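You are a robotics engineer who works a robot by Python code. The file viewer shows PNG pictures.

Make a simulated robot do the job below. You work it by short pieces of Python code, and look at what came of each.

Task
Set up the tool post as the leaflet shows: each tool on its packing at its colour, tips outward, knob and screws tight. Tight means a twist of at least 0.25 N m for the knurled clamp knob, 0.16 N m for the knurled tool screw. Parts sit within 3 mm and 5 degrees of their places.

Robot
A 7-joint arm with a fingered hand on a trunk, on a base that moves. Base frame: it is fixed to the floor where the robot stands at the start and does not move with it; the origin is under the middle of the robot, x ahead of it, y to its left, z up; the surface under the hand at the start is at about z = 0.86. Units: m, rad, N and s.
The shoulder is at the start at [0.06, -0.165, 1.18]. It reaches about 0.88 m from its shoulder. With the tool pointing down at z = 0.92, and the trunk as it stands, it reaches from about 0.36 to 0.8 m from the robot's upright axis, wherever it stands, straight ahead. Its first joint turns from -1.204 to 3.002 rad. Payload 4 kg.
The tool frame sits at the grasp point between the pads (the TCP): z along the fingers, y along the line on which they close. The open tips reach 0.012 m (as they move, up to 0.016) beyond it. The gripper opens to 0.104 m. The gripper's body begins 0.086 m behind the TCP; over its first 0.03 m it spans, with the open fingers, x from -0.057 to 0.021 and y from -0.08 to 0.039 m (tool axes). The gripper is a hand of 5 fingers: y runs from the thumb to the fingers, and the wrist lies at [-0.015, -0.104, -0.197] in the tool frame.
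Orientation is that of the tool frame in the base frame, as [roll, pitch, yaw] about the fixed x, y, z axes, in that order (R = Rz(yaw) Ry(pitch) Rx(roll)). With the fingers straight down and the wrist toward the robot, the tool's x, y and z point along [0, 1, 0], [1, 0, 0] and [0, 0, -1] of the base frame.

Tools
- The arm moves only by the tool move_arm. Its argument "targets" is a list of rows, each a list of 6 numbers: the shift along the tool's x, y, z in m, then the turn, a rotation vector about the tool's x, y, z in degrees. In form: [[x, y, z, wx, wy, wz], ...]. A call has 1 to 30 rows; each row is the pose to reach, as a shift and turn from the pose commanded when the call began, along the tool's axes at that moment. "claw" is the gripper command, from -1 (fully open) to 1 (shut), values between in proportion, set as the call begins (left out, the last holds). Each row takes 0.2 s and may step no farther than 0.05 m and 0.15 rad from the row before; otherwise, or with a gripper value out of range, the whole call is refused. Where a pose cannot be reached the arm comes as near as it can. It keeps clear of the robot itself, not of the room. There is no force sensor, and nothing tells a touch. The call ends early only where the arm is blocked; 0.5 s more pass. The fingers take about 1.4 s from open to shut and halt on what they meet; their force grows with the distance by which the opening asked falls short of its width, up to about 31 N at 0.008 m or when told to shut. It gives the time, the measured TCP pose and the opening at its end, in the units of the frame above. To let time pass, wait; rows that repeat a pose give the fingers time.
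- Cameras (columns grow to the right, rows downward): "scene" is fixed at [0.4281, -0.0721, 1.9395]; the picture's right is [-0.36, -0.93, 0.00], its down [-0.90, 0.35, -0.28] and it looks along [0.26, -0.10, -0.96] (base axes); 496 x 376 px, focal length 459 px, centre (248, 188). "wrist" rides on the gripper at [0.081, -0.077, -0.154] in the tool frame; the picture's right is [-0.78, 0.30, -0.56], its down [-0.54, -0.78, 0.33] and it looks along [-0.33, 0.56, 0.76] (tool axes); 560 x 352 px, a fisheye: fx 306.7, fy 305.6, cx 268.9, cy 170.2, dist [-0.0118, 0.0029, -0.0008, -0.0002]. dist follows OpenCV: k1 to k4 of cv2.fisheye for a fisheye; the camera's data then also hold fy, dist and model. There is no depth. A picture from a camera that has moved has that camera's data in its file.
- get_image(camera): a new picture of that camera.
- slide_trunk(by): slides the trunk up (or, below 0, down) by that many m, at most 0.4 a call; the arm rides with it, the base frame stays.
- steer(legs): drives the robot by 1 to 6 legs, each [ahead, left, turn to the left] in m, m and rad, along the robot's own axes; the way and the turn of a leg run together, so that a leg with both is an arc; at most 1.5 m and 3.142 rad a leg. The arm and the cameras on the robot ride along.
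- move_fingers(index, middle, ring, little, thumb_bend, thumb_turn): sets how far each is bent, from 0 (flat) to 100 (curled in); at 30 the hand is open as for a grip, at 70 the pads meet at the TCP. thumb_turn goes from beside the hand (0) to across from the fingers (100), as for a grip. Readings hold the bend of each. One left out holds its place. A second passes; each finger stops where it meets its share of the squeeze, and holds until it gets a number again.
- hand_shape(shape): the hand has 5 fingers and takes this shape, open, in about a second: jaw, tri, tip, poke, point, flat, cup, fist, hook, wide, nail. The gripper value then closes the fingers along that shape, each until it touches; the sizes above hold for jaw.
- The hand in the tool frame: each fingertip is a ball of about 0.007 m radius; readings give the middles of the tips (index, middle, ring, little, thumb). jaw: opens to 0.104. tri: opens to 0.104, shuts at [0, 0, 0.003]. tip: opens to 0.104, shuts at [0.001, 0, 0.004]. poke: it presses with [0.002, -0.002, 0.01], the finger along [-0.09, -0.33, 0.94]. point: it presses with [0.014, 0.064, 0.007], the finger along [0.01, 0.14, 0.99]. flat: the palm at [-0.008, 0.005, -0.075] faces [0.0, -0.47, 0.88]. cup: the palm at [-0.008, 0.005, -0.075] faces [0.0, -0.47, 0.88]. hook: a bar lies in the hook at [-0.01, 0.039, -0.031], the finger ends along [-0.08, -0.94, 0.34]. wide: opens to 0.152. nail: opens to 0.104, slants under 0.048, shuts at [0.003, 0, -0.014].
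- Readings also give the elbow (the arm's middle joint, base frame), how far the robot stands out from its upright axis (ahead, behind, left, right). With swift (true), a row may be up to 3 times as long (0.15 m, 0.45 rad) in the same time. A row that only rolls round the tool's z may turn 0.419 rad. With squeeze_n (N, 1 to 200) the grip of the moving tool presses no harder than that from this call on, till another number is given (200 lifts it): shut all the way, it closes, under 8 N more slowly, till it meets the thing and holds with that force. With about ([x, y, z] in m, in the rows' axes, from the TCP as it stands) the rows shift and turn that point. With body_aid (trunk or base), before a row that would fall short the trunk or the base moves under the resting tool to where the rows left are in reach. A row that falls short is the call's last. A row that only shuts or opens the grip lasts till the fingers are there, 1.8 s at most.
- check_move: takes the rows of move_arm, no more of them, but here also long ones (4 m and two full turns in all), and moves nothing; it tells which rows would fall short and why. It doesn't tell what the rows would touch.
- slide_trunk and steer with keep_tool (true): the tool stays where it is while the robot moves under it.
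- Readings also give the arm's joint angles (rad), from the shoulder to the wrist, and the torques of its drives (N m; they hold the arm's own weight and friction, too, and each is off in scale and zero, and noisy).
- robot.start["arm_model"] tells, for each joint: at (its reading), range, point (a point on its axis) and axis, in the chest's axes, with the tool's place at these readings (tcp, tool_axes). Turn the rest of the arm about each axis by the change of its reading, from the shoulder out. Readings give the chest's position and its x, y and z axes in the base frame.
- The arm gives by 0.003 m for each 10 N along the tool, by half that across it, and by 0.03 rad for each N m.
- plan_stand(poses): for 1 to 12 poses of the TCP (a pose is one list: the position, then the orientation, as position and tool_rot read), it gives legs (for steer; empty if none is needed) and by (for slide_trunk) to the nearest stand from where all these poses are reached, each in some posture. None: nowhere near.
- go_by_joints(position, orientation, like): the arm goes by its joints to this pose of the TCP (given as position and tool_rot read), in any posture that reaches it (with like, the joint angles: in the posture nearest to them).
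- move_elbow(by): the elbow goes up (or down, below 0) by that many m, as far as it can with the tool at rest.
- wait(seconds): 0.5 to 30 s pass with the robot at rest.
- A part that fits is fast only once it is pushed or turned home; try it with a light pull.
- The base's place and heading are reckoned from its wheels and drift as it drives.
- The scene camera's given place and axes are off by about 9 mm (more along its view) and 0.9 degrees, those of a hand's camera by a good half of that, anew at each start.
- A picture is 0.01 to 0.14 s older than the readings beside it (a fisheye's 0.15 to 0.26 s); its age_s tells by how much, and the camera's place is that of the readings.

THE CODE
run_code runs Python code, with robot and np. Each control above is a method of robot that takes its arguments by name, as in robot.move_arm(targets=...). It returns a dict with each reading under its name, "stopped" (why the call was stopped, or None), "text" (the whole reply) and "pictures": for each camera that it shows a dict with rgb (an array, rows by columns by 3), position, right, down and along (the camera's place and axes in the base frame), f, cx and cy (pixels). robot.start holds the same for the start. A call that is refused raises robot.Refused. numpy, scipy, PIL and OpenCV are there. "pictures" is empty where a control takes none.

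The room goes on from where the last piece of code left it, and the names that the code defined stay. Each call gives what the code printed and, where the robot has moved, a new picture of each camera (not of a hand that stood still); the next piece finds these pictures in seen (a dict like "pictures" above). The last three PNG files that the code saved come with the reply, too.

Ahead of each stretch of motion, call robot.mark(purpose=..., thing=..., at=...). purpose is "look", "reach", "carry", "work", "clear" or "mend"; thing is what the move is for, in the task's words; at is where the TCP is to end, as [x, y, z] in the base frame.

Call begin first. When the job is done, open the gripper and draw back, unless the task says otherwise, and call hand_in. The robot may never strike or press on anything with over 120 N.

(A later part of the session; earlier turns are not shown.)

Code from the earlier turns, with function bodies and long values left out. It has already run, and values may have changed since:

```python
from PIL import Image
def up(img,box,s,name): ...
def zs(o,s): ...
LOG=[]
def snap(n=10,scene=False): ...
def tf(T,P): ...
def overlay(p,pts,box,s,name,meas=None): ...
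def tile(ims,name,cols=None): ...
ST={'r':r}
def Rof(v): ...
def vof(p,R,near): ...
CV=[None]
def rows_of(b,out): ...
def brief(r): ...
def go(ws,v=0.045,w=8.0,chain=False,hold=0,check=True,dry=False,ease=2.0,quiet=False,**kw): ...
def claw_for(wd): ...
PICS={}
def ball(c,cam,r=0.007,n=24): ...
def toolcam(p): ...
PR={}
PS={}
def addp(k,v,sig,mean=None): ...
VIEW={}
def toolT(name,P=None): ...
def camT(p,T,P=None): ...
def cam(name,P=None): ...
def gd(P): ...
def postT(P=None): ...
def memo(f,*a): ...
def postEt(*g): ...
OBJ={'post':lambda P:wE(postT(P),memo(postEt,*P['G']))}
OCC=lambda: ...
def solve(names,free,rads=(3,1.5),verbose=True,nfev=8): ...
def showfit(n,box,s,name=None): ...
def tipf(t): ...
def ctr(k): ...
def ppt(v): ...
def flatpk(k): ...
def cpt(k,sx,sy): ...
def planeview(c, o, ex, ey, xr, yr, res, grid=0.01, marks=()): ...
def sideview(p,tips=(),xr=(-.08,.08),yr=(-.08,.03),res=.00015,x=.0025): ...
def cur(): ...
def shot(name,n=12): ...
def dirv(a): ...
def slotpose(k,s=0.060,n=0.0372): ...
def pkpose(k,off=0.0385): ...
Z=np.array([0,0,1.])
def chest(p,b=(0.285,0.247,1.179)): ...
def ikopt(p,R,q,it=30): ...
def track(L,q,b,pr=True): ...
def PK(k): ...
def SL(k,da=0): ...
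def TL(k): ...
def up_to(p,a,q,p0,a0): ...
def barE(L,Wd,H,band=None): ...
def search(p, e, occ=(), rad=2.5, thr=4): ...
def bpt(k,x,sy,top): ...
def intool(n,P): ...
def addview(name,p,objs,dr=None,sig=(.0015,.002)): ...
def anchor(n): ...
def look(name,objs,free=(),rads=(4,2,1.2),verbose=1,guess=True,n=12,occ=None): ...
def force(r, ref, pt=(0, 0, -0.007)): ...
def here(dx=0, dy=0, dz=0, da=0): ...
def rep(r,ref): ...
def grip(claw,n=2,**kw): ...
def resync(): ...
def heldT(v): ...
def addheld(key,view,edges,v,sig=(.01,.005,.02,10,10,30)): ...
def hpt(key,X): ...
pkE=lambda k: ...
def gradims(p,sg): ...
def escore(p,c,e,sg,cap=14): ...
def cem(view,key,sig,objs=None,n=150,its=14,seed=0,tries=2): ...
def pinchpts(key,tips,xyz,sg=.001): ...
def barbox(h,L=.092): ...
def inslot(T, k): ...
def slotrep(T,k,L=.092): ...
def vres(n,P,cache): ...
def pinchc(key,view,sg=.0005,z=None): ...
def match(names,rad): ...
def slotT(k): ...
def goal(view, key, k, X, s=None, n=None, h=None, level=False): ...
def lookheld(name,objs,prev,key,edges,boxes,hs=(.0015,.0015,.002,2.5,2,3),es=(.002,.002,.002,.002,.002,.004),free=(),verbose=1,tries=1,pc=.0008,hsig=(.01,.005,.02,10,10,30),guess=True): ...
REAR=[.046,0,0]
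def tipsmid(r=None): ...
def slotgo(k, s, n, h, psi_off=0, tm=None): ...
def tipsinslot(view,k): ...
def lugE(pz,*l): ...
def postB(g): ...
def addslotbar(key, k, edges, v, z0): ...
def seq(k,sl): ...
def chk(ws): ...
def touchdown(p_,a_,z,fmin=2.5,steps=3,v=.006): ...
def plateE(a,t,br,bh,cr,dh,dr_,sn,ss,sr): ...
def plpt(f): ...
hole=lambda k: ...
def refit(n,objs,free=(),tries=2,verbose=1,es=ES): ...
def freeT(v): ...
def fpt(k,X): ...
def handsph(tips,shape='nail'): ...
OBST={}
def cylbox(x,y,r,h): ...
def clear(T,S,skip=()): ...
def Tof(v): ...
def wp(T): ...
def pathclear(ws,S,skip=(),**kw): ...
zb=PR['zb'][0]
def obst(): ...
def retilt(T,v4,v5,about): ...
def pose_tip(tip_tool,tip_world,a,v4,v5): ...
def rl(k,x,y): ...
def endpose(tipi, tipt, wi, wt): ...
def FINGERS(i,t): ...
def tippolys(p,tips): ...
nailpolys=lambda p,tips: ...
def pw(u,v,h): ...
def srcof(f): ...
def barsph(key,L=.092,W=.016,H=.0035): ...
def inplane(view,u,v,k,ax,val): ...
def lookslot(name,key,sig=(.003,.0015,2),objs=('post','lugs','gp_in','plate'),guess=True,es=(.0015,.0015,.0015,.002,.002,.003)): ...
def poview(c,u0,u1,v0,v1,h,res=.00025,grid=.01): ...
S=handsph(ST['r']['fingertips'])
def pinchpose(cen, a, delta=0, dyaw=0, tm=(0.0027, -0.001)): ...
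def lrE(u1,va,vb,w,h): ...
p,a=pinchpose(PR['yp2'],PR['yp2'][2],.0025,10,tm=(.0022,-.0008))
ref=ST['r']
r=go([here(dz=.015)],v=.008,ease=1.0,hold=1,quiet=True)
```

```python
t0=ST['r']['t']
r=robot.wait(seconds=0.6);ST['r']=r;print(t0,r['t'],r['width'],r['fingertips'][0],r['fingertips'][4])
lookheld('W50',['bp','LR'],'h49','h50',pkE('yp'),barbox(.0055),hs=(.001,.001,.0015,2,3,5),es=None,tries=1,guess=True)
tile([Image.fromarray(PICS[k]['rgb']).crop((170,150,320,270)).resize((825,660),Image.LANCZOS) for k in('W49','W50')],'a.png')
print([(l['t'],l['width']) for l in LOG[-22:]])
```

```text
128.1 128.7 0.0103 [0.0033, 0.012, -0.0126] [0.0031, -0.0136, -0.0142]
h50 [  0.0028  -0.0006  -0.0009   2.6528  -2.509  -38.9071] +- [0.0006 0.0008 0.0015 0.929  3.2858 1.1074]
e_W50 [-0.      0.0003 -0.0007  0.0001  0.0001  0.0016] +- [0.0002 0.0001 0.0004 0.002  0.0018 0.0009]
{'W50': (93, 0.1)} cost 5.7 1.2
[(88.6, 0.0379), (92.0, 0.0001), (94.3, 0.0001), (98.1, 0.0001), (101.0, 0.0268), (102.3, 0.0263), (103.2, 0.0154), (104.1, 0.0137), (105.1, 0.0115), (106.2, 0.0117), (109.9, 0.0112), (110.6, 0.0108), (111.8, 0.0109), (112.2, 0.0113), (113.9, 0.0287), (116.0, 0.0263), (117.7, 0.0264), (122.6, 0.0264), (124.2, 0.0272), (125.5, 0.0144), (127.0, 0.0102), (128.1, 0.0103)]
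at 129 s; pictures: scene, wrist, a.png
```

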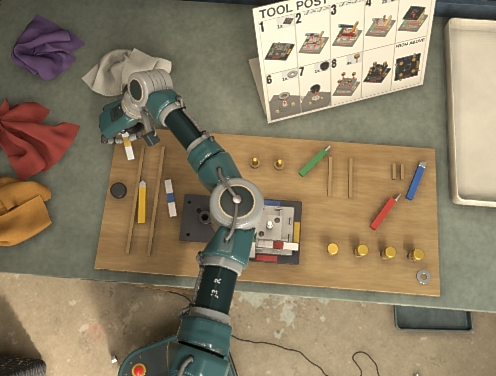

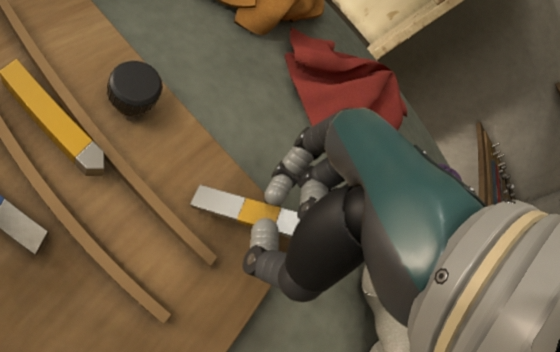

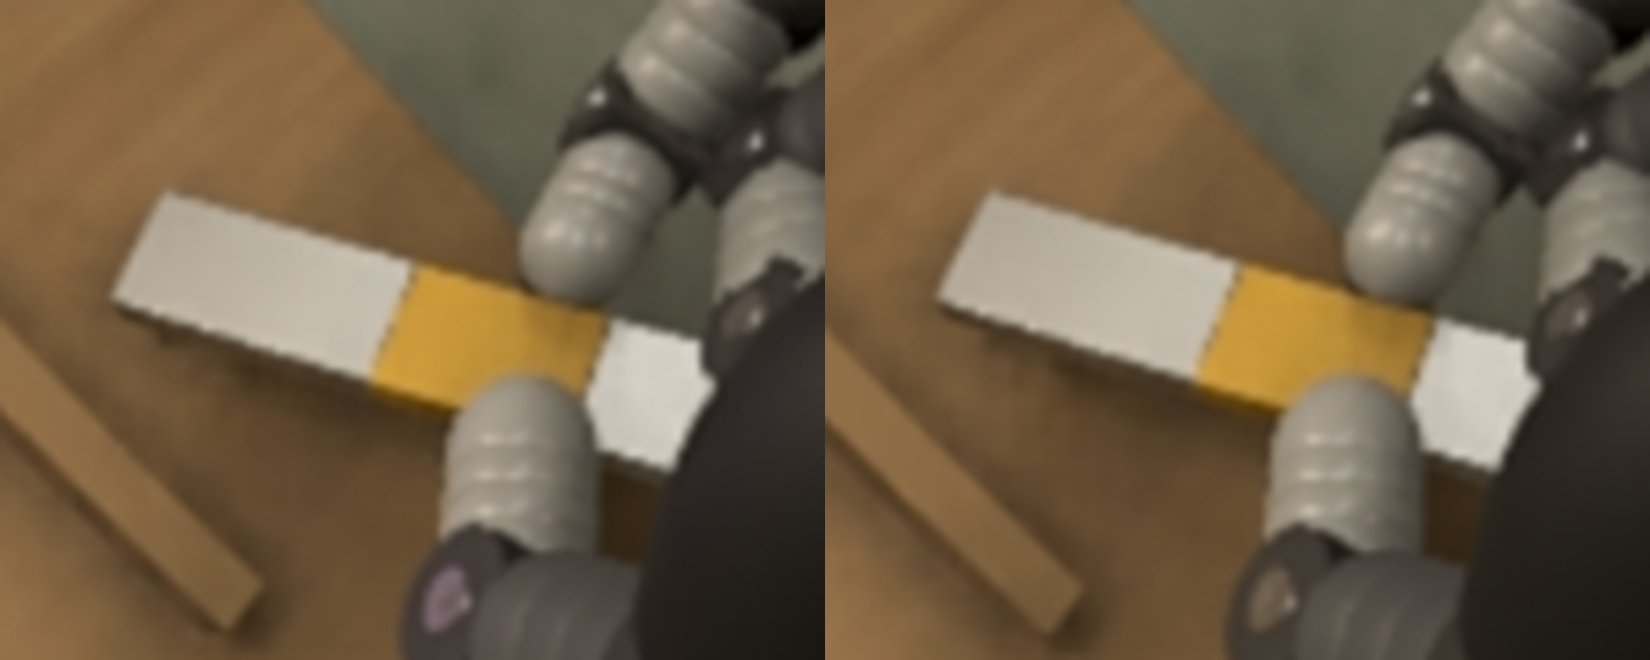

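```python
S7=snap(30,True);addview('S7',S7,[])
z=zs((170,150),5.5);H=.0055
VIEW['W50']['pts']=[(hpt('h50',[.0462,-.008,H]),z(168,190),.4),(hpt('h50',[.0462,.008,H]),z(112,296),.4),(hpt('h50',[.01225,-.008,H]),z(415,263),.5),(hpt('h50',[.01225,.008,H]),z(372,378),.7),(hpt('h50',[-.01225,-.008,H]),z(609,319),.5)]
PS['h50']=(PR['h50'].copy(),np.array([.003,.003,.003,10,10,20]))
solve(['W50'],['h50'],(1.5,1.2))
Tb=toolT('W50')@heldT(PR['h50']);print('rear bottom over board',(tf(Tb,[.046,0,0])[2]-zb)*1000)
P=tf(Tb,[[x,y,H] for x in(.0462,.01225,-.01225) for y in(-.008,.008)])
a_=overlay(cam('S7'),P,(105,120,160,175),14,None);b_=showfit('W50',(180,160,320,260),6)
tile([a_,b_],'a.png')
```

```text
h50 [  0.0024  -0.0002   0.0002   3.326   -3.6706 -38.5975] +- [0.0005 0.0006 0.0011 0.6836 1.8774 0.8746]
e_W50 [-0.      0.0003 -0.0007  0.0001  0.0001  0.0016] +- [0.0002 0.0001 0.0004 0.002  0.0018 0.0009]
{'W50': (103, 0.1)} cost 10.4 1.2
rear bottom over board 5.3994792997830166
at 129 s; pictures: a.png
```

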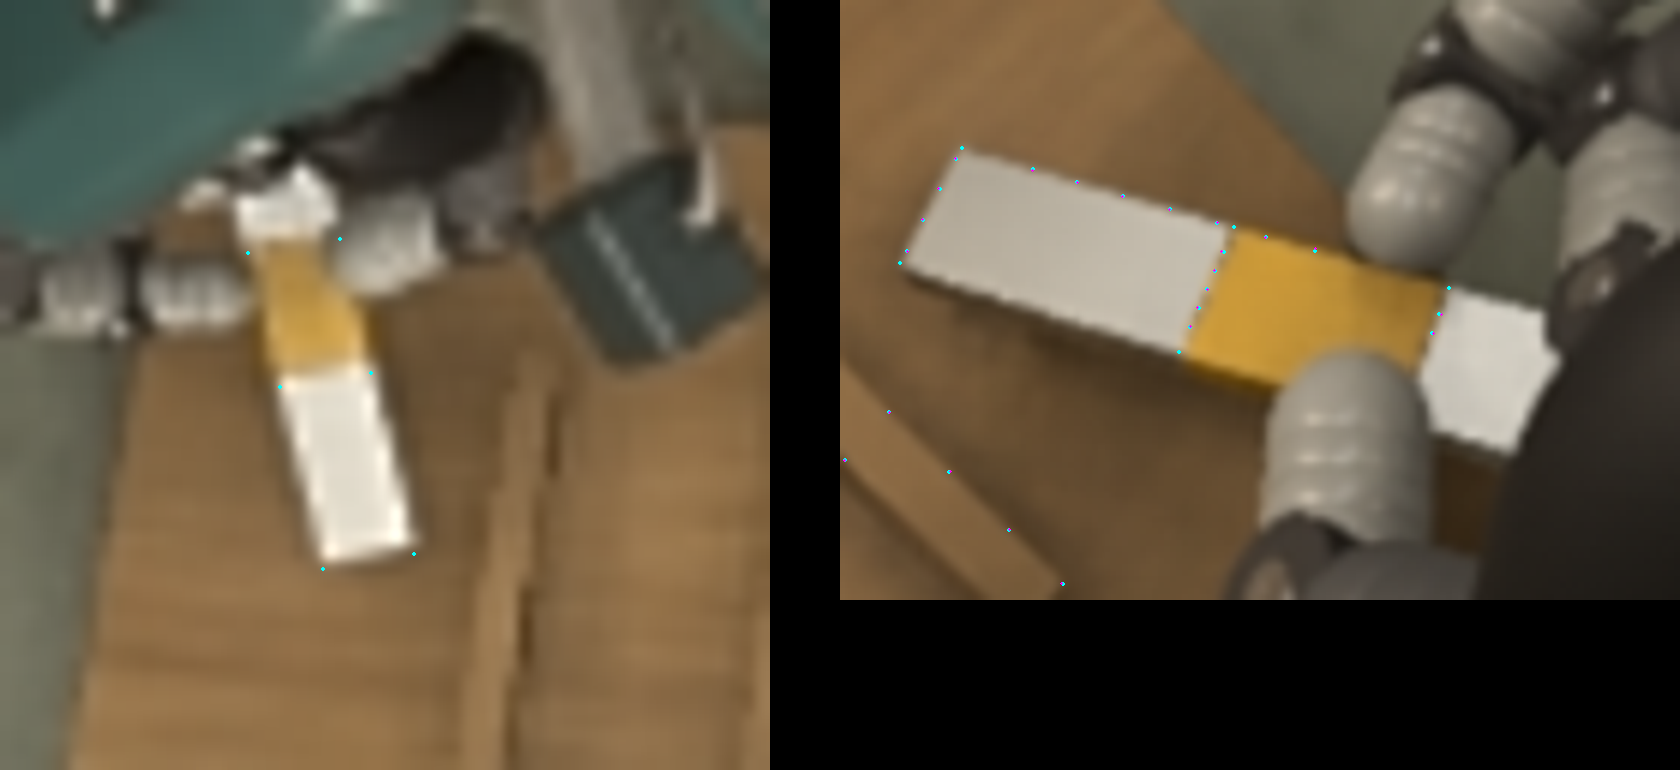

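```python
for l in LOG:
    if 25<l['t']<72: 
        t=np.array(l['fingertips']);print(l['t'],l['width'],np.round(l['position'],3).tolist(),(t[0]*1000).round(1).tolist(),(t[4]*1000).round(1).tolist(),l['shape'])
print({k:PICS[k]['r']['t'] for k in PICS})
```

```text
27.6 0.0086 [0.569, -0.113, 0.955] [4.9, 11.4, -13.4] [2.9, -13.8, -13.8] nail
29.4 0.0086 [0.563, -0.119, 0.934] [4.9, 11.4, -13.4] [2.9, -13.8, -13.8] nail
31.5 0.0085 [0.561, -0.118, 0.894] [4.9, 11.4, -13.4] [2.6, -13.1, -14.8] nail
32.5 0.009 [0.563, -0.117, 0.892] [2.7, 11.0, -13.1] [2.1, -12.5, -15.2] nail
34.0 0.0299 [0.566, -0.118, 0.891] [1.9, 21.1, -14.5] [1.4, -23.6, -15.1] nail
39.0 0.0277 [0.828, -0.116, 0.878] [1.9, 21.1, -14.5] [1.9, -21.0, -14.2] nail
40.1 0.0277 [0.826, -0.116, 0.865] [4.0, 21.0, -14.1] [1.9, -21.0, -14.2] nail
41.4 0.0122 [0.826, -0.117, 0.865] [2.9, 11.9, -14.3] [3.0, -15.3, -15.1] nail
42.9 0.0088 [0.826, -0.118, 0.894] [4.5, 11.5, -13.4] [2.9, -14.4, -14.4] nail
43.7 0.008 [0.826, -0.117, 0.894] [3.2, 11.4, -12.9] [2.9, -14.4, -14.4] nail
45.0 0.0061 [0.827, -0.116, 0.907] [3.8, 10.7, -13.1] [2.6, -13.4, -12.8] nail
48.0 0.0 [0.826, -0.116, 0.87] [4.4, 5.0, -12.4] [2.0, -7.1, -15.1] nail
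48.9 0.0295 [0.826, -0.116, 0.871] [2.0, 22.2, -14.1] [2.4, -22.3, -14.9] nail
50.4 0.0253 [0.797, -0.099, 0.879] [2.7, 19.1, -13.0] [2.5, -20.8, -15.7] nail
51.7 0.0261 [0.795, -0.099, 0.866] [3.3, 20.4, -14.1] [2.5, -20.8, -15.7] nail
52.1 0.0267 [0.796, -0.097, 0.865] [1.2, 20.0, -13.9] [2.5, -20.8, -15.7] nail
53.2 0.0114 [0.797, -0.099, 0.866] [2.8, 12.2, -13.6] [1.9, -16.0, -14.2] nail
54.6 0.01 [0.795, -0.1, 0.89] [3.0, 11.1, -14.5] [2.7, -15.2, -15.3] nail
55.3 0.0089 [0.795, -0.1, 0.889] [3.9, 10.5, -12.2] [2.2, -15.2, -14.4] nail
56.8 0.0079 [0.796, -0.1, 0.904] [4.6, 10.1, -13.1] [2.2, -15.2, -14.4] nail
60.4 0.0002 [0.548, -0.216, 0.932] [7.5, 2.0, -15.0] [2.0, -5.9, -15.8] nail
62.7 0.0257 [0.601, -0.276, 0.887] [2.0, 19.4, -13.0] [2.6, -21.4, -15.0] nail
64.0 0.0258 [0.605, -0.271, 0.871] [2.0, 19.4, -13.0] [2.6, -21.4, -15.0] nail
66.5 0.0 [0.606, -0.269, 0.871] [3.5, 2.3, -13.6] [2.0, -7.8, -15.3] nail
67.9 0.0 [0.603, -0.273, 0.882] [5.7, 1.5, -14.3] [2.1, -8.0, -15.0] nail
{'rp_hover': 9.7, 'via': 12.4, 'gp_hover': 15.2, 'W5': 16.4, 'W6': 17.2, 'W7': 17.9, 'W8': 19.5, 'W9': 21.7, 'W10': 27.6, 'W11': 29.4, 'W12': 31.5, 'W13': 34.0, 'W14': 39.0, 'W15': 41.4, 'W16': 42.9, 'W17': 45.0, 'W18': 46.5, 'W19': 48.9, 'W20': 50.4, 'W21': 54.6, 'W22': 56.8, 'W23': 60.4, 'W24': 62.7, 'W25': 64.0, 'W26': 67.9, 'W27': 72.5, 'W28': 74.5, 'W29': 78.0, 'W30': 81.9, 'W31': 86.2, 'W32': 88.6, 'W33': 92.0, 'W34': 94.3, 'W35': 101.0, 'W36': 103.2, 'W37': 105.1, 'W38': 106.2, 'W39': 109.9, 'W40': 110.6, 'W41': 111.8, 'W42': 113.9, 'W43': 116.0, 'W44': 117.7, 'W45': 122.6, 'W46': 124.2, 'W47': 125.5, 'W48': 127.0, 'W49': 128.1, 'W50': 128.7}
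at 129 s; pictures: none, as the robot has not moved
```

```python
S=np.r_[handsph(ST['r']['fingertips']),barsph('h50',H=.0055)]
anchor('W50')
g1=goal('W50','h50','y',REAR,s=.006,n=.041,h=.024);g1=(g1[0],g1[1],0,0)
hz=g1[0][2];print(g1,CV[0])
ws=[(CV[0][:3]+Z*.012,CV[0][3],0,0),(np.r_[pw(160,220,0)[:2],zb+.056],77,0,0),(np.r_[pw(130,60,0)[:2],hz-.006],71,0,0),(np.r_[pw(95,-30,0)[:2],hz+.002],g1[1]+1,0,0),g1]
pathclear(ws,S)
robot.mark(purpose='carry',thing='yellow packing',at=g1[0].round(4).tolist())
r=go(ws,v=[.01,.038,.038,.032,.022],ease=3)
look('W51',[],guess=False)
up(PICS['W51']['rgb'],(100,40,370,300),5,'a.png')
```

```text
(array([ 0.63  , -0.2333,  0.9484]), np.float64(67.97991501737933), 0, 0) [ 0.9337  0.0682  0.9037 81.2666  0.0895  0.1042]
{'post': (np.float64(1.4), 0.93, 133), 'board': (np.float64(5.8), 0.0, 135), 'railL': (np.float64(10.5), 0.06, 135), 'railR': (np.float64(14.0), 0.17, 135)}
t 132.5 pose [0.6306, -0.2353, 0.9501, 67.9072, 0.1485, 0.0573] w 0.0103 stopped None | err mm [ 0.6 -2.   1.7] [-0.07  0.15  0.06]
   q [1.319, 1.763, -1.459, 1.585, 2.262, -1.344, -1.492] tau [5.24, 2.12, 7.3, 0.94, 0.72, 0.12, -0.09] tips [0.0033, 0.012, -0.0126] [0.0031, -0.0136, -0.0142] chest z 1.1778
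at 133 s; pictures: scene, wrist, a.png
```

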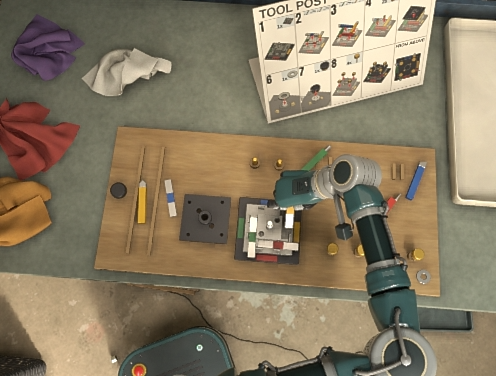

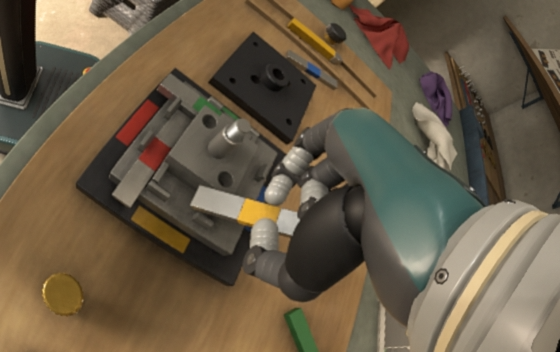

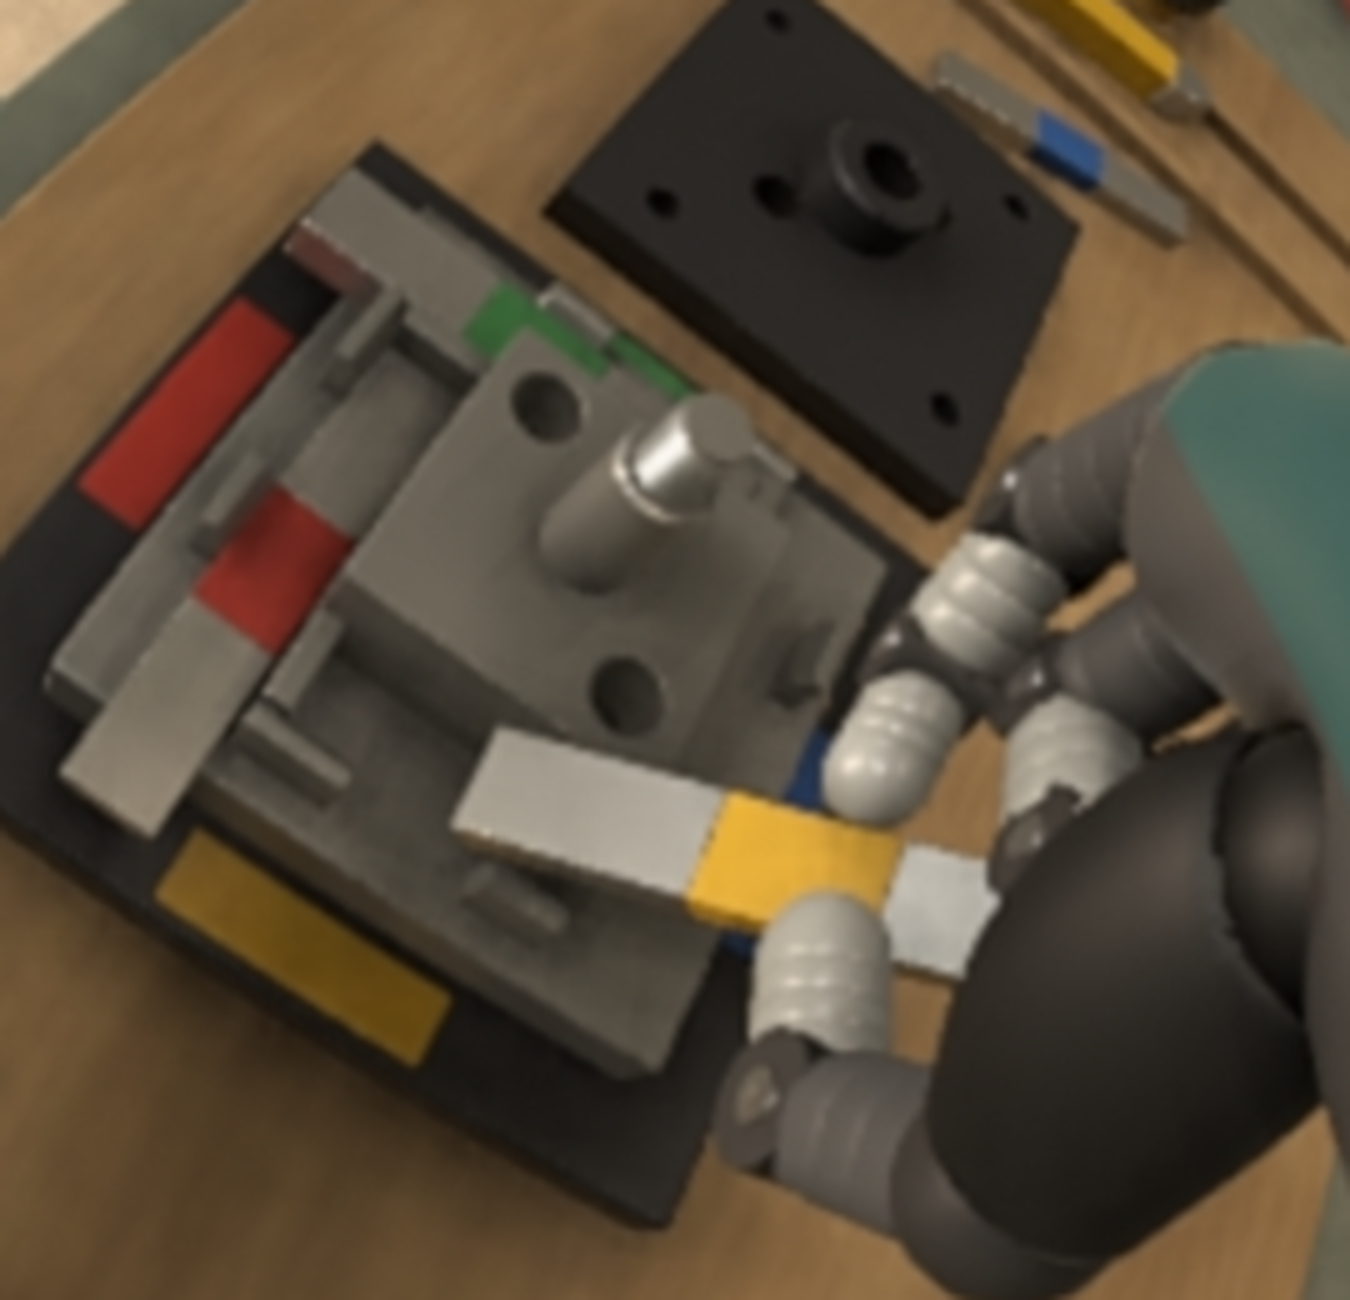

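```python
FIX=['post','lugs','gp_in','rp_in','plate']
lookheld('W51',FIX+['bp'],'h50','h51',pkE('yp'),barbox(.0055),hs=None,es=(.002,.002,.002,.002,.002,.003),guess=False,hsig=(.0007,.0007,.001,1,2,1.5))
T=toolT('W51')@heldT(PR['h51']);slotrep(T,'y');print(tipsinslot('W51','y'))
S8=snap(30,True);addview('S8',S8,['post']);
P=tf(T,[[x,y,.0055] for x in(.0462,.01225,-.01225) for y in(-.008,.008)])
a_=overlay(cam('S8'),np.r_[P,OBJ['post'](PR)[0]],(255,190,315,255),12,None);b_=showfit('W51',(130,120,310,290),5)
tile([a_,b_],'a.png')
```

```text
h51 [  0.0022  -0.0003   0.       2.6671  -3.7637 -38.2652] +- [0.0003 0.0004 0.0007 0.653  1.6997 0.6694]
e_W51 [-0.0002 -0.0009  0.0001  0.0013  0.     -0.0057] +- [0.0001 0.0001 0.0002 0.0007 0.0011 0.0005]
{'W51': (492, 0.21)} cost 162.0 9.6
rear s,n,h [ 5.6 44.2 25.9] front [78.  43.1 82.7] yaw,pitch,roll [ 0.9 38.1 -3.6]
[[40.  31.4 66.9]
 [41.8 56.9 68.5]]
at 133 s; pictures: a.png
```

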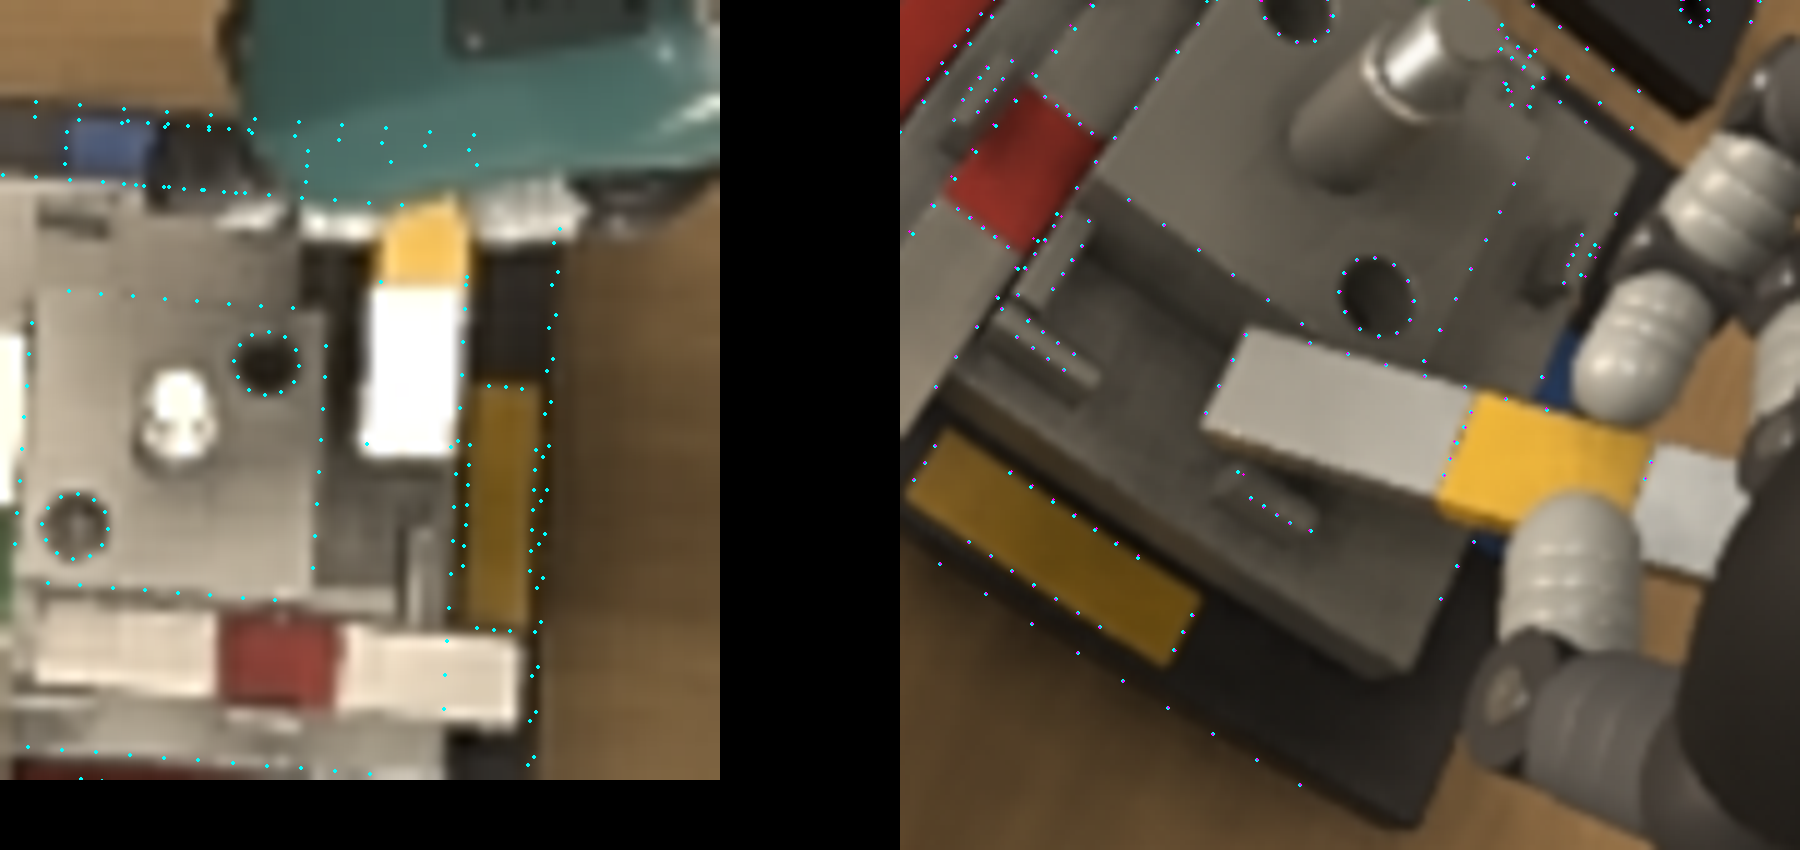

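```python
anchor('W51')
g=goal('W51','h51','y',REAR,s=.006,n=.0376,h=.009);g=(g[0],g[1],0,0)
r=go([(g[0]+Z*.008,)+g[1:],g],v=.007,ease=1.2)
lookheld('W52',FIX+['bp'],'h51','h52',pkE('yp'),barbox(.0055),hs=None,es=(.0015,.0015,.0015,.002,.002,.003),guess=True,hsig=(.0007,.0007,.001,1,2,1.5))
T=toolT('W52')@heldT(PR['h52']);slotrep(T,'y');print(tipsinslot('W52','y'))
showfit('W52',(130,90,350,290),5,'a.png')
```

```text
t 133.8 pose [0.6321, -0.2298, 0.9335, 67.3916, -0.0233, -0.2292] w 0.0103 stopped None | err mm [0.6 0.4 0.5] [ 0.08 -0.02 -0.23]
   q [1.3, 1.756, -1.491, 1.593, 2.269, -1.283, -1.51] tau [5.33, 2.21, 7.13, 0.72, 0.72, -0.05, -0.14] tips [0.0033, 0.012, -0.0126] [0.0031, -0.0136, -0.0142] chest z 1.1778
h52 [  0.0022  -0.0003  -0.0001   2.3799  -3.6735 -38.1744] +- [0.0003 0.0004 0.0007 0.6438 1.698  0.6666]
e_W52 [-0.0009  0.0004 -0.0004  0.001   0.0005  0.0009] +- [0.0001 0.0001 0.0002 0.0007 0.0011 0.0005]
{'W52': (473, 0.21)} cost 164.0 1.2
rear s,n,h [ 5.4 37.8  8.3] front [77.6 37.5 65.3] yaw,pitch,roll [ 0.3 38.3 -3.6]
[[39.9 25.4 49.3]
 [41.3 51.  51. ]]
at 134 s; pictures: scene, wrist, a.png
```

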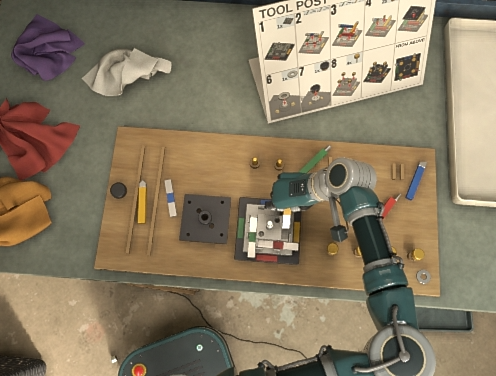

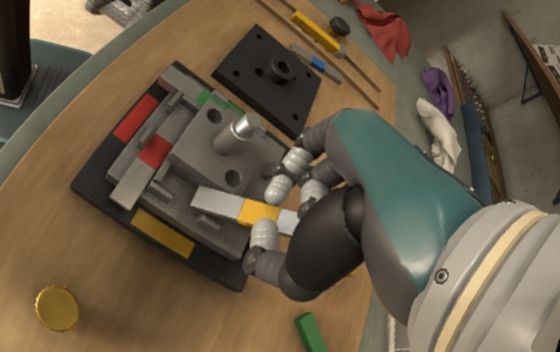

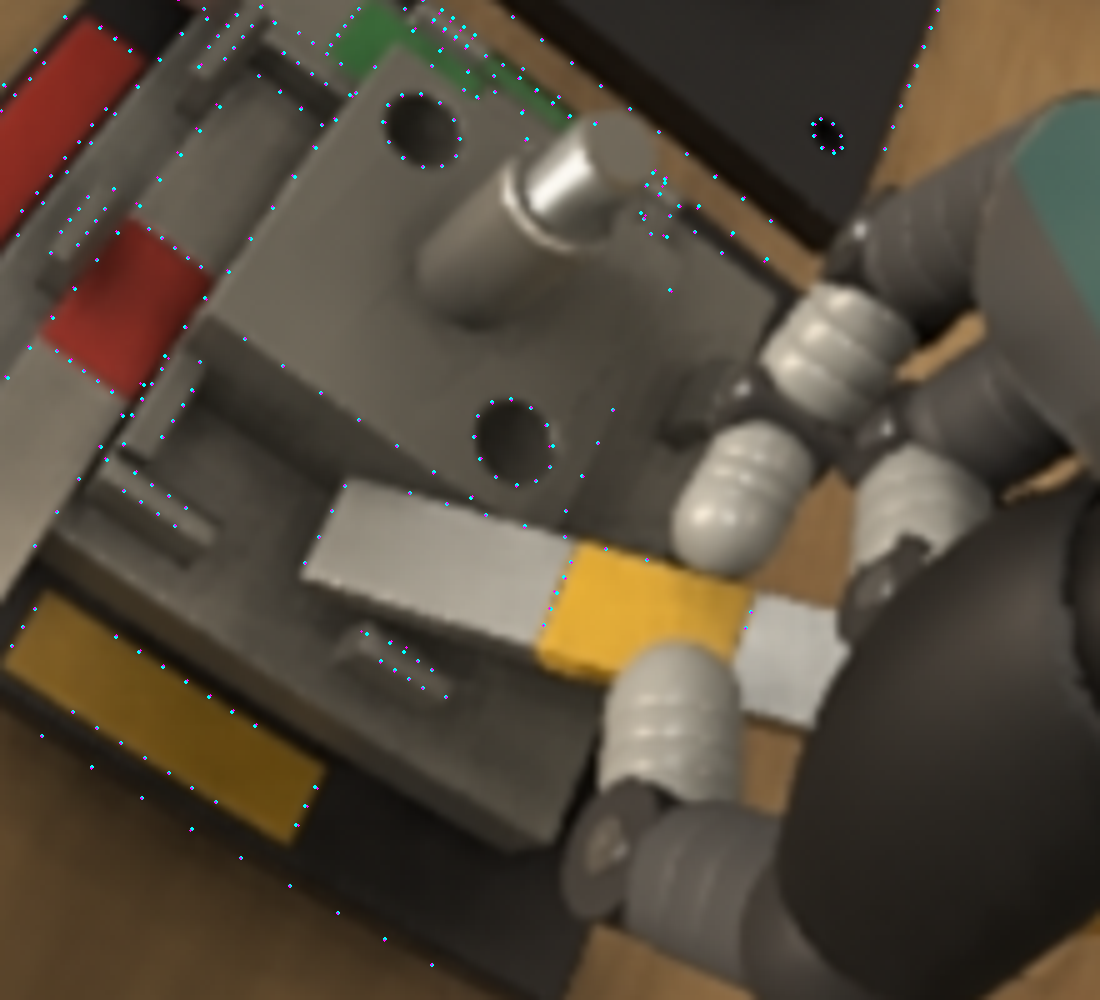

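```python
ref=ST['r']
r=go([here(dz=-.008),here(dx=-.0015,dz=-.0285)],v=.006,ease=1.2,quiet=True);rep(r,ref)
lookheld('W53',FIX+['bp'],[.0045,-.0005,-.001,2,-3,-11],'h53',pkE('yp'),barbox(.0055),hs=(.001,.001,.001,1.5,2,4),es=(.0015,.0015,.0015,.002,.002,.003),guess=True,hsig=(.002,.001,.002,2,3,6))
T=toolT('W53')@heldT(PR['h53']);slotrep(T,'y');print(tipsinslot('W53','y'))
showfit('W53',(130,90,350,290),5,'a.png')
```

```text
z 0.9048 cmd 0.9045 F [0.5 1.7 0.4] tips [0.0033, 0.012, -0.0126] [0.0031, -0.0135, -0.0148] w 0.0102
h53 [ 0.0053 -0.0001 -0.0014  2.6878 -1.2109 -9.0034] +- [0.0003 0.0004 0.0007 0.9033 1.3577 1.7479]
e_W53 [-0.0008 -0.0013 -0.      0.0011  0.0002  0.0007] +- [0.0001 0.0001 0.0002 0.0006 0.001  0.0005]
{'W53': (453, 0.21)} cost 163.4 2.4
rear s,n,h [-6.5 37.7  2.8] front [84.4 37.9 17.4] yaw,pitch,roll [-0.1  9.1 -1.2]
[[40.4 25.6 21.3]
 [41.7 51.1 23.5]]
at 135 s; pictures: scene, wrist, a.png
```

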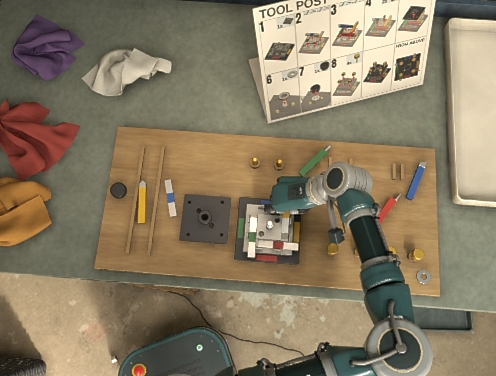

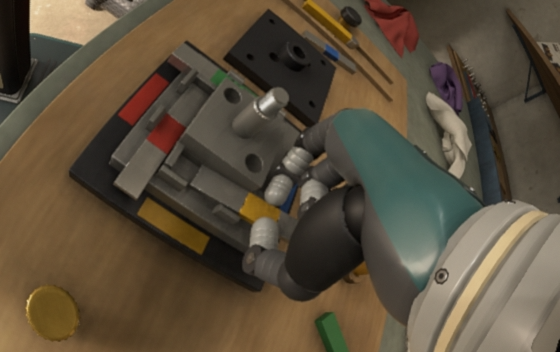

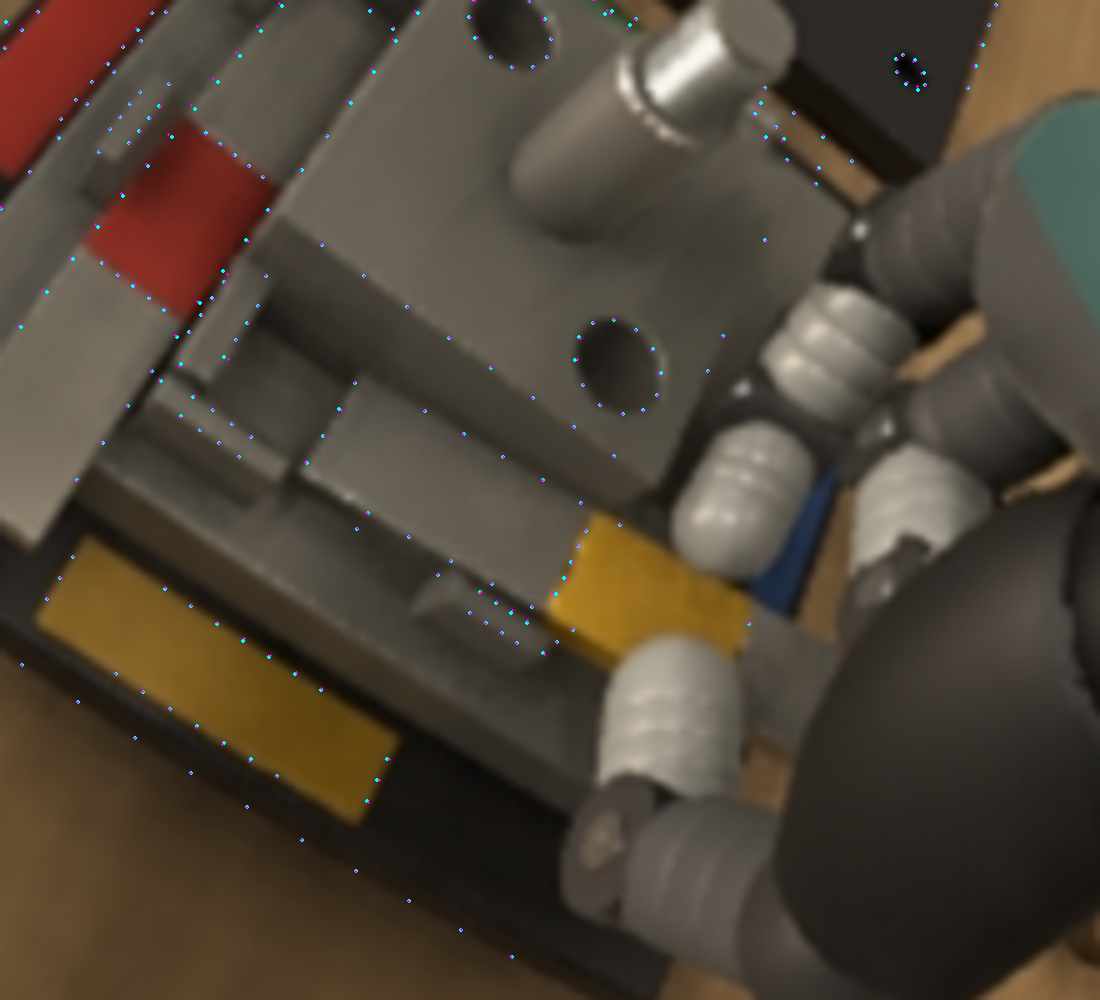

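```python
r=grip(claw_for(.026),2,squeeze_n=10)
addslotbar('yp_in','y',pkE('yp'),[.039,.0375,0],lambda P:0)
lookslot('W54','yp_in',objs=FIX);print(tipsinslot('W54','y'))
def pushplan(k,sfront,h,n=.0385,hstart=None,ti=np.array([.0022,.0205,-.0142])):
    w1=slotgo(k,sfront-.001,n-.003,hstart or .019,tm=ti);w2=slotgo(k,sfront+.013,n,h+.009,tm=ti);w3=slotgo(k,sfront+.013,n,h,tm=ti);w4=slotgo(k,sfront+.003,n,h,tm=ti)
    return [w1,w2,w3,w4]
anchor('W54');S=handsph(ST['r']['fingertips'])
ws=pushplan('y',PR['yp_in'][0]+.0462,.003,hstart=.021)
pathclear(ws,S)
showfit('W54',(130,90,350,290),5,'a.png')
```

```text
t 136.7 pose [0.6335, -0.2297, 0.903, 67.3916, -0.0233, -0.2292] w 0.026 stopped None | err mm [ 0.6  1.  -1.5] [ 0.08 -0.02 -0.23]
   q [1.267, 1.735, -1.545, 1.576, 2.292, -1.215, -1.567] tau [6.08, 2.8, 6.97, 1.13, 0.58, 0.03, -0.12] tips [0.0015, 0.0211, -0.0142] [0.002, -0.0214, -0.0152] chest z 1.1778
yp_in [ 0.0402  0.0366 -0.0614] +- [0.0002 0.0001 0.3251]
e_W54 [-0.0013 -0.0001 -0.0011  0.0006  0.0005  0.0012] +- [0.0001 0.0001 0.0001 0.0006 0.001  0.0005]
{'W54': (425, 0.23)} cost 163.0 1.8
[[42.1 16.8 21.6]
 [43.5 59.3 22.7]]
{'post': (np.float64(2.9), 0.09, 0), 'board': (np.float64(22.1), 0.87, 0), 'pin2': (np.float64(38.9), 0.83, 69), 'railA': (np.float64(39.2), 0.83, 19)}
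at 137 s; pictures: scene, wrist, a.png
```

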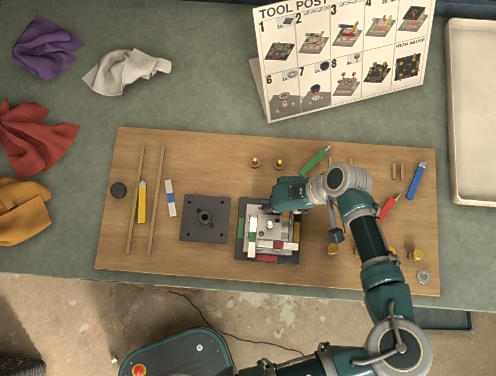

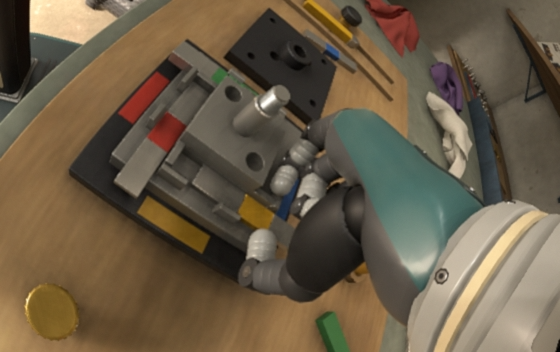

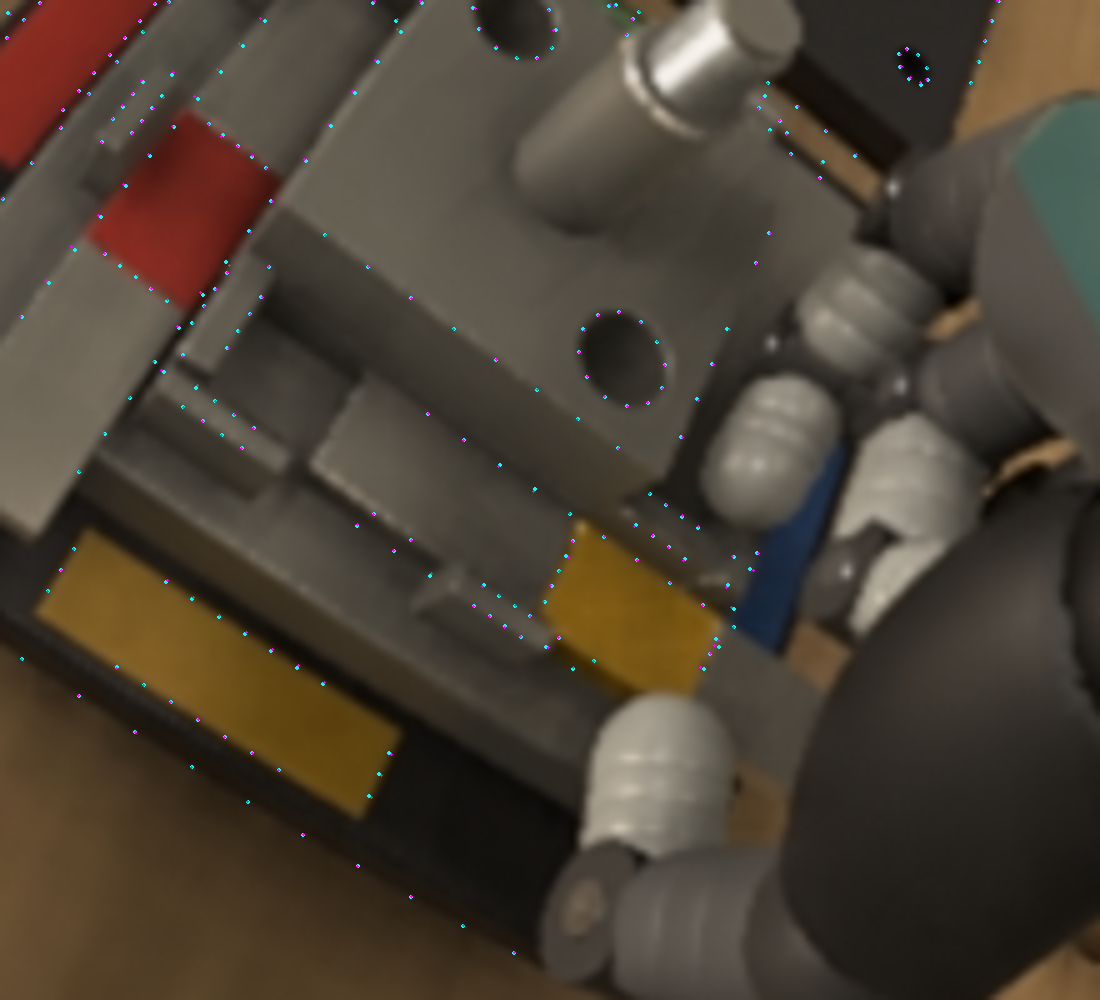

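```python
ti=np.array([.0022,.0205,-.0142])
ws=pushplan('y',PR['yp_in'][0]+.0462,.003,hstart=.021)[:3]+[slotgo('y',.0752,.0395,.003,tm=ti)]
robot.mark(purpose='work',thing='yellow packing',at=ws[-1][0].round(4).tolist())
r=go(ws,v=[.022,.014,.008,.0055],ease=1.5)
PR['yp_in'][:]=[.0245,.0367,0]
lookslot('W55','yp_in',objs=FIX);print(tipsinslot('W55','y'))
showfit('W55',(110,60,330,260),5,'a.png')
```

```text
t 139.4 pose [0.6539, -0.2637, 0.8839, 64.7552, -0.1485, 0.5157] w 0.026 stopped None | err mm [ 2.3  1.2 -0.5] [ 0.02 -0.15  0.52]
   q [1.225, 1.644, -1.552, 1.377, 2.344, -1.234, -1.642] tau [6.35, 4.24, 6.56, 1.44, 0.49, -0.37, -0.09] tips [0.0015, 0.0211, -0.0142] [0.002, -0.0214, -0.0152] chest z 1.1784
yp_in [ 0.0237  0.0369 -0.7589] +- [0.0001 0.0001 0.1783]
e_W55 [-0.0018 -0.0007 -0.0015  0.0015 -0.0013  0.0021] +- [0.0001 0.0001 0.0001 0.0007 0.0009 0.0006]
{'W55': (401, 0.23)} cost 153.6 4.8
[[76.1 40.6  0.9]
 [75.5 83.1  1.8]]
at 139 s; pictures: scene, wrist, a.png
```

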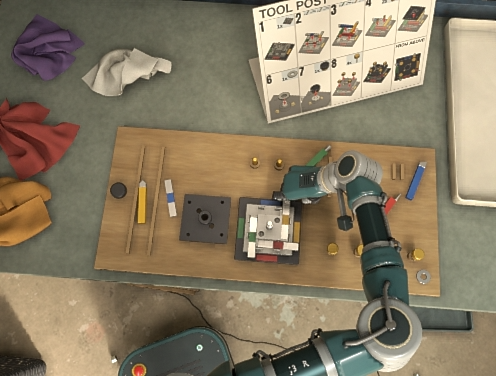

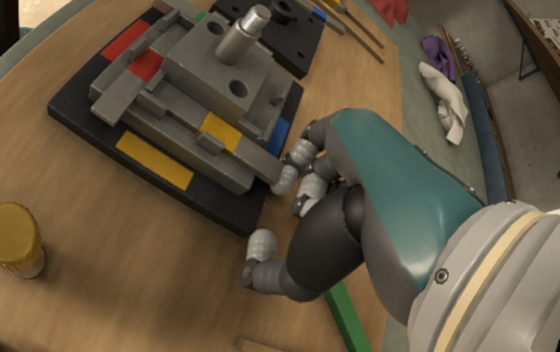

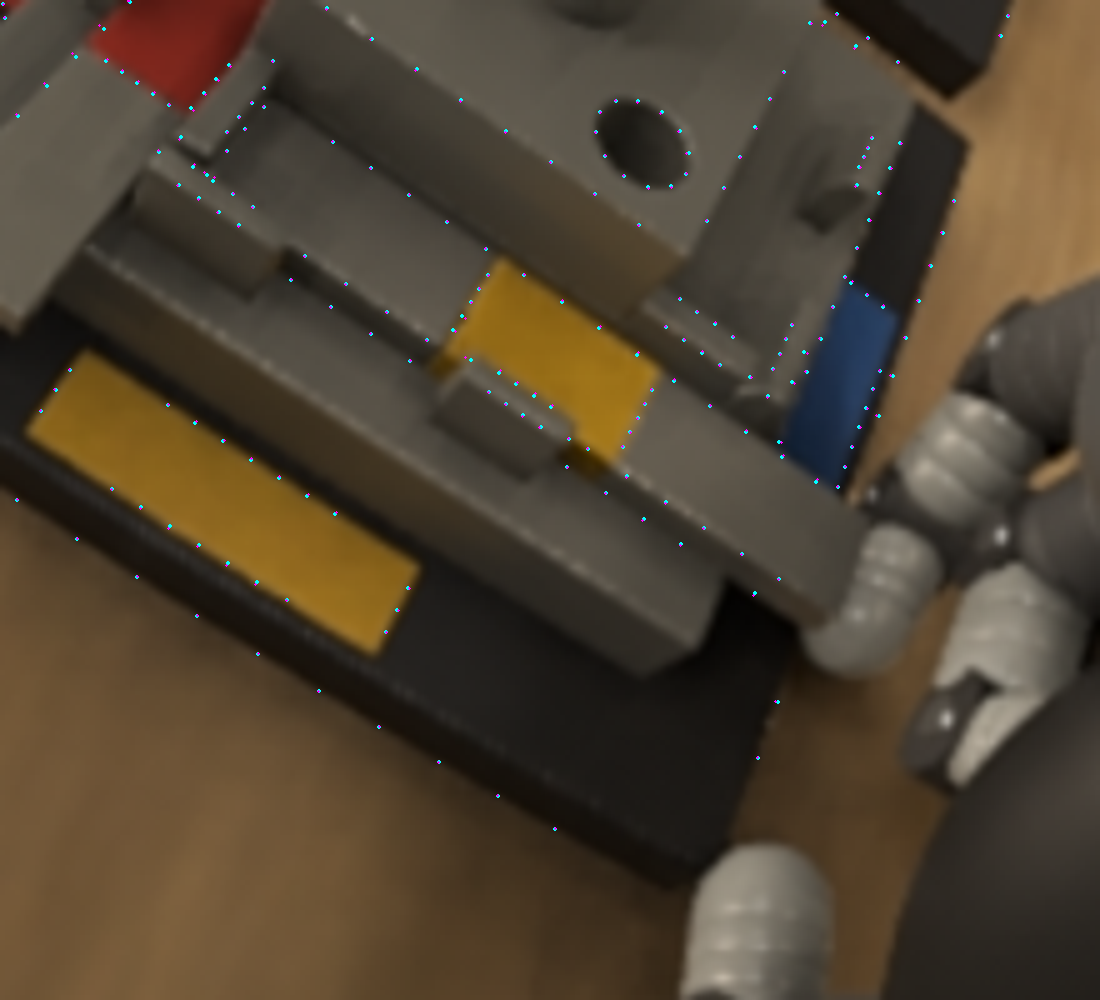

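```python
for l in LOG:
    if l['shape']!='nail':
        t=np.array(l['fingertips']);print(l['t'],l['width'],(t*1000).round(1).tolist(),l['shape'])
print([k for k in LOG[-1]])
tp=lambda w:[[.003,w/2+.007,.003],0,0,0,[.001,-w/2-.008,.003]]
for w_ in(.022,.024,.026):
  for d in(0,.004,.008,.012):
    St=handsph(tp(w_),'tip');p,a=pinchpose(PR['bp'],PR['bp'][2],d,0,tm=(.002,0))
    print(w_,d,[(round(float(x[0])*1000,1),)+x[1:] for x in clear(Tof((p+Z*(zb+.0113),a)),St)[:3]])
```

```text
81.9 0.0926 [[1.1, 58.3, 2.8], [-9.6, -4.0, -46.9], [-25.6, -7.0, -54.8], [-36.1, -7.9, -62.4], [-0.4, -59.6, 2.1]] tip
85.3 0.0936 [[0.0, 58.0, 1.9], [-9.6, -4.0, -46.9], [-25.6, -7.0, -54.8], [-36.1, -7.9, -62.4], [0.1, -60.4, 0.5]] tip
86.2 0.0803 [[0.4, 51.5, 2.9], [-9.6, -4.0, -46.9], [-25.6, -7.0, -54.8], [-36.1, -7.9, -62.4], [0.3, -52.0, 1.3]] tip
88.6 0.0379 [[-0.5, 24.5, 4.4], [-8.5, -4.0, -46.5], [-24.5, -7.5, -55.6], [-35.1, -8.6, -61.6], [-0.1, -28.1, 2.9]] tip
92.0 0.0001 [[2.3, 3.3, 3.8], [-8.2, -3.4, -52.9], [-25.2, -6.0, -61.2], [-37.2, -6.5, -66.7], [-0.9, -5.8, 2.8]] tip
94.3 0.0001 [[2.8, 3.7, 3.9], [-7.7, -2.7, -54.9], [-24.9, -6.0, -62.1], [-37.6, -6.1, -67.7], [-2.3, -3.8, 1.6]] tip
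98.1 0.0001 [[1.9, 1.2, 3.4], [-7.6, -3.6, -48.2], [-24.5, -6.7, -56.6], [-37.2, -8.2, -62.3], [-2.2, -8.2, 4.1]] tip
['stopped', 'text', 't', 'position', 'tool_rot', 'width', 'shape', 'bend', 'fingertips', 'joint angles', 'joint torques', 'elbow', "joints allow a turn about the tool's z of", 'trunk travel left (down, up)', 'robot x, y, heading', 'stands out', 'chest position', 'chest axes']
0.022 0 [(0.3, 'board', 15), (3.8, 'railR', 2), (5.1, 'plate', 17)]
0.022 0.004 [(0.3, 'board', 15), (3.0, 'railR', 2), (6.1, 'plate', 17)]
0.022 0.008 [(0.3, 'board', 15), (2.2, 'railR', 2), (7.5, 'plate', 17)]
0.022 0.012 [(0.3, 'board', 15), (1.4, 'railR', 1), (9.6, 'plate', 18)]
0.024 0 [(0.3, 'board', 15), (3.2, 'railR', 2), (4.4, 'plate', 17)]
0.024 0.004 [(0.3, 'board', 15), (2.4, 'railR', 2), (5.4, 'plate', 17)]
0.024 0.008 [(0.3, 'board', 15), (1.5, 'railR', 1), (6.8, 'plate', 17)]
0.024 0.012 [(0.3, 'board', 15), (0.6, 'railR', 1), (9.0, 'plate', 17)]
0.026 0 [(0.3, 'board', 15), (2.6, 'railR', 2), (3.7, 'plate', 17)]
0.026 0.004 [(0.3, 'board', 15), (1.7, 'railR', 1), (4.7, 'plate', 17)]
0.026 0.008 [(0.3, 'board', 15), (0.7, 'railR', 1), (6.2, 'plate', 17)]
0.026 0.012 [(-0.2, 'railR', 1), (0.3, 'board', 15), (8.5, 'plate', 17)]
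at 139 s; pictures: none, as the robot has not moved
```

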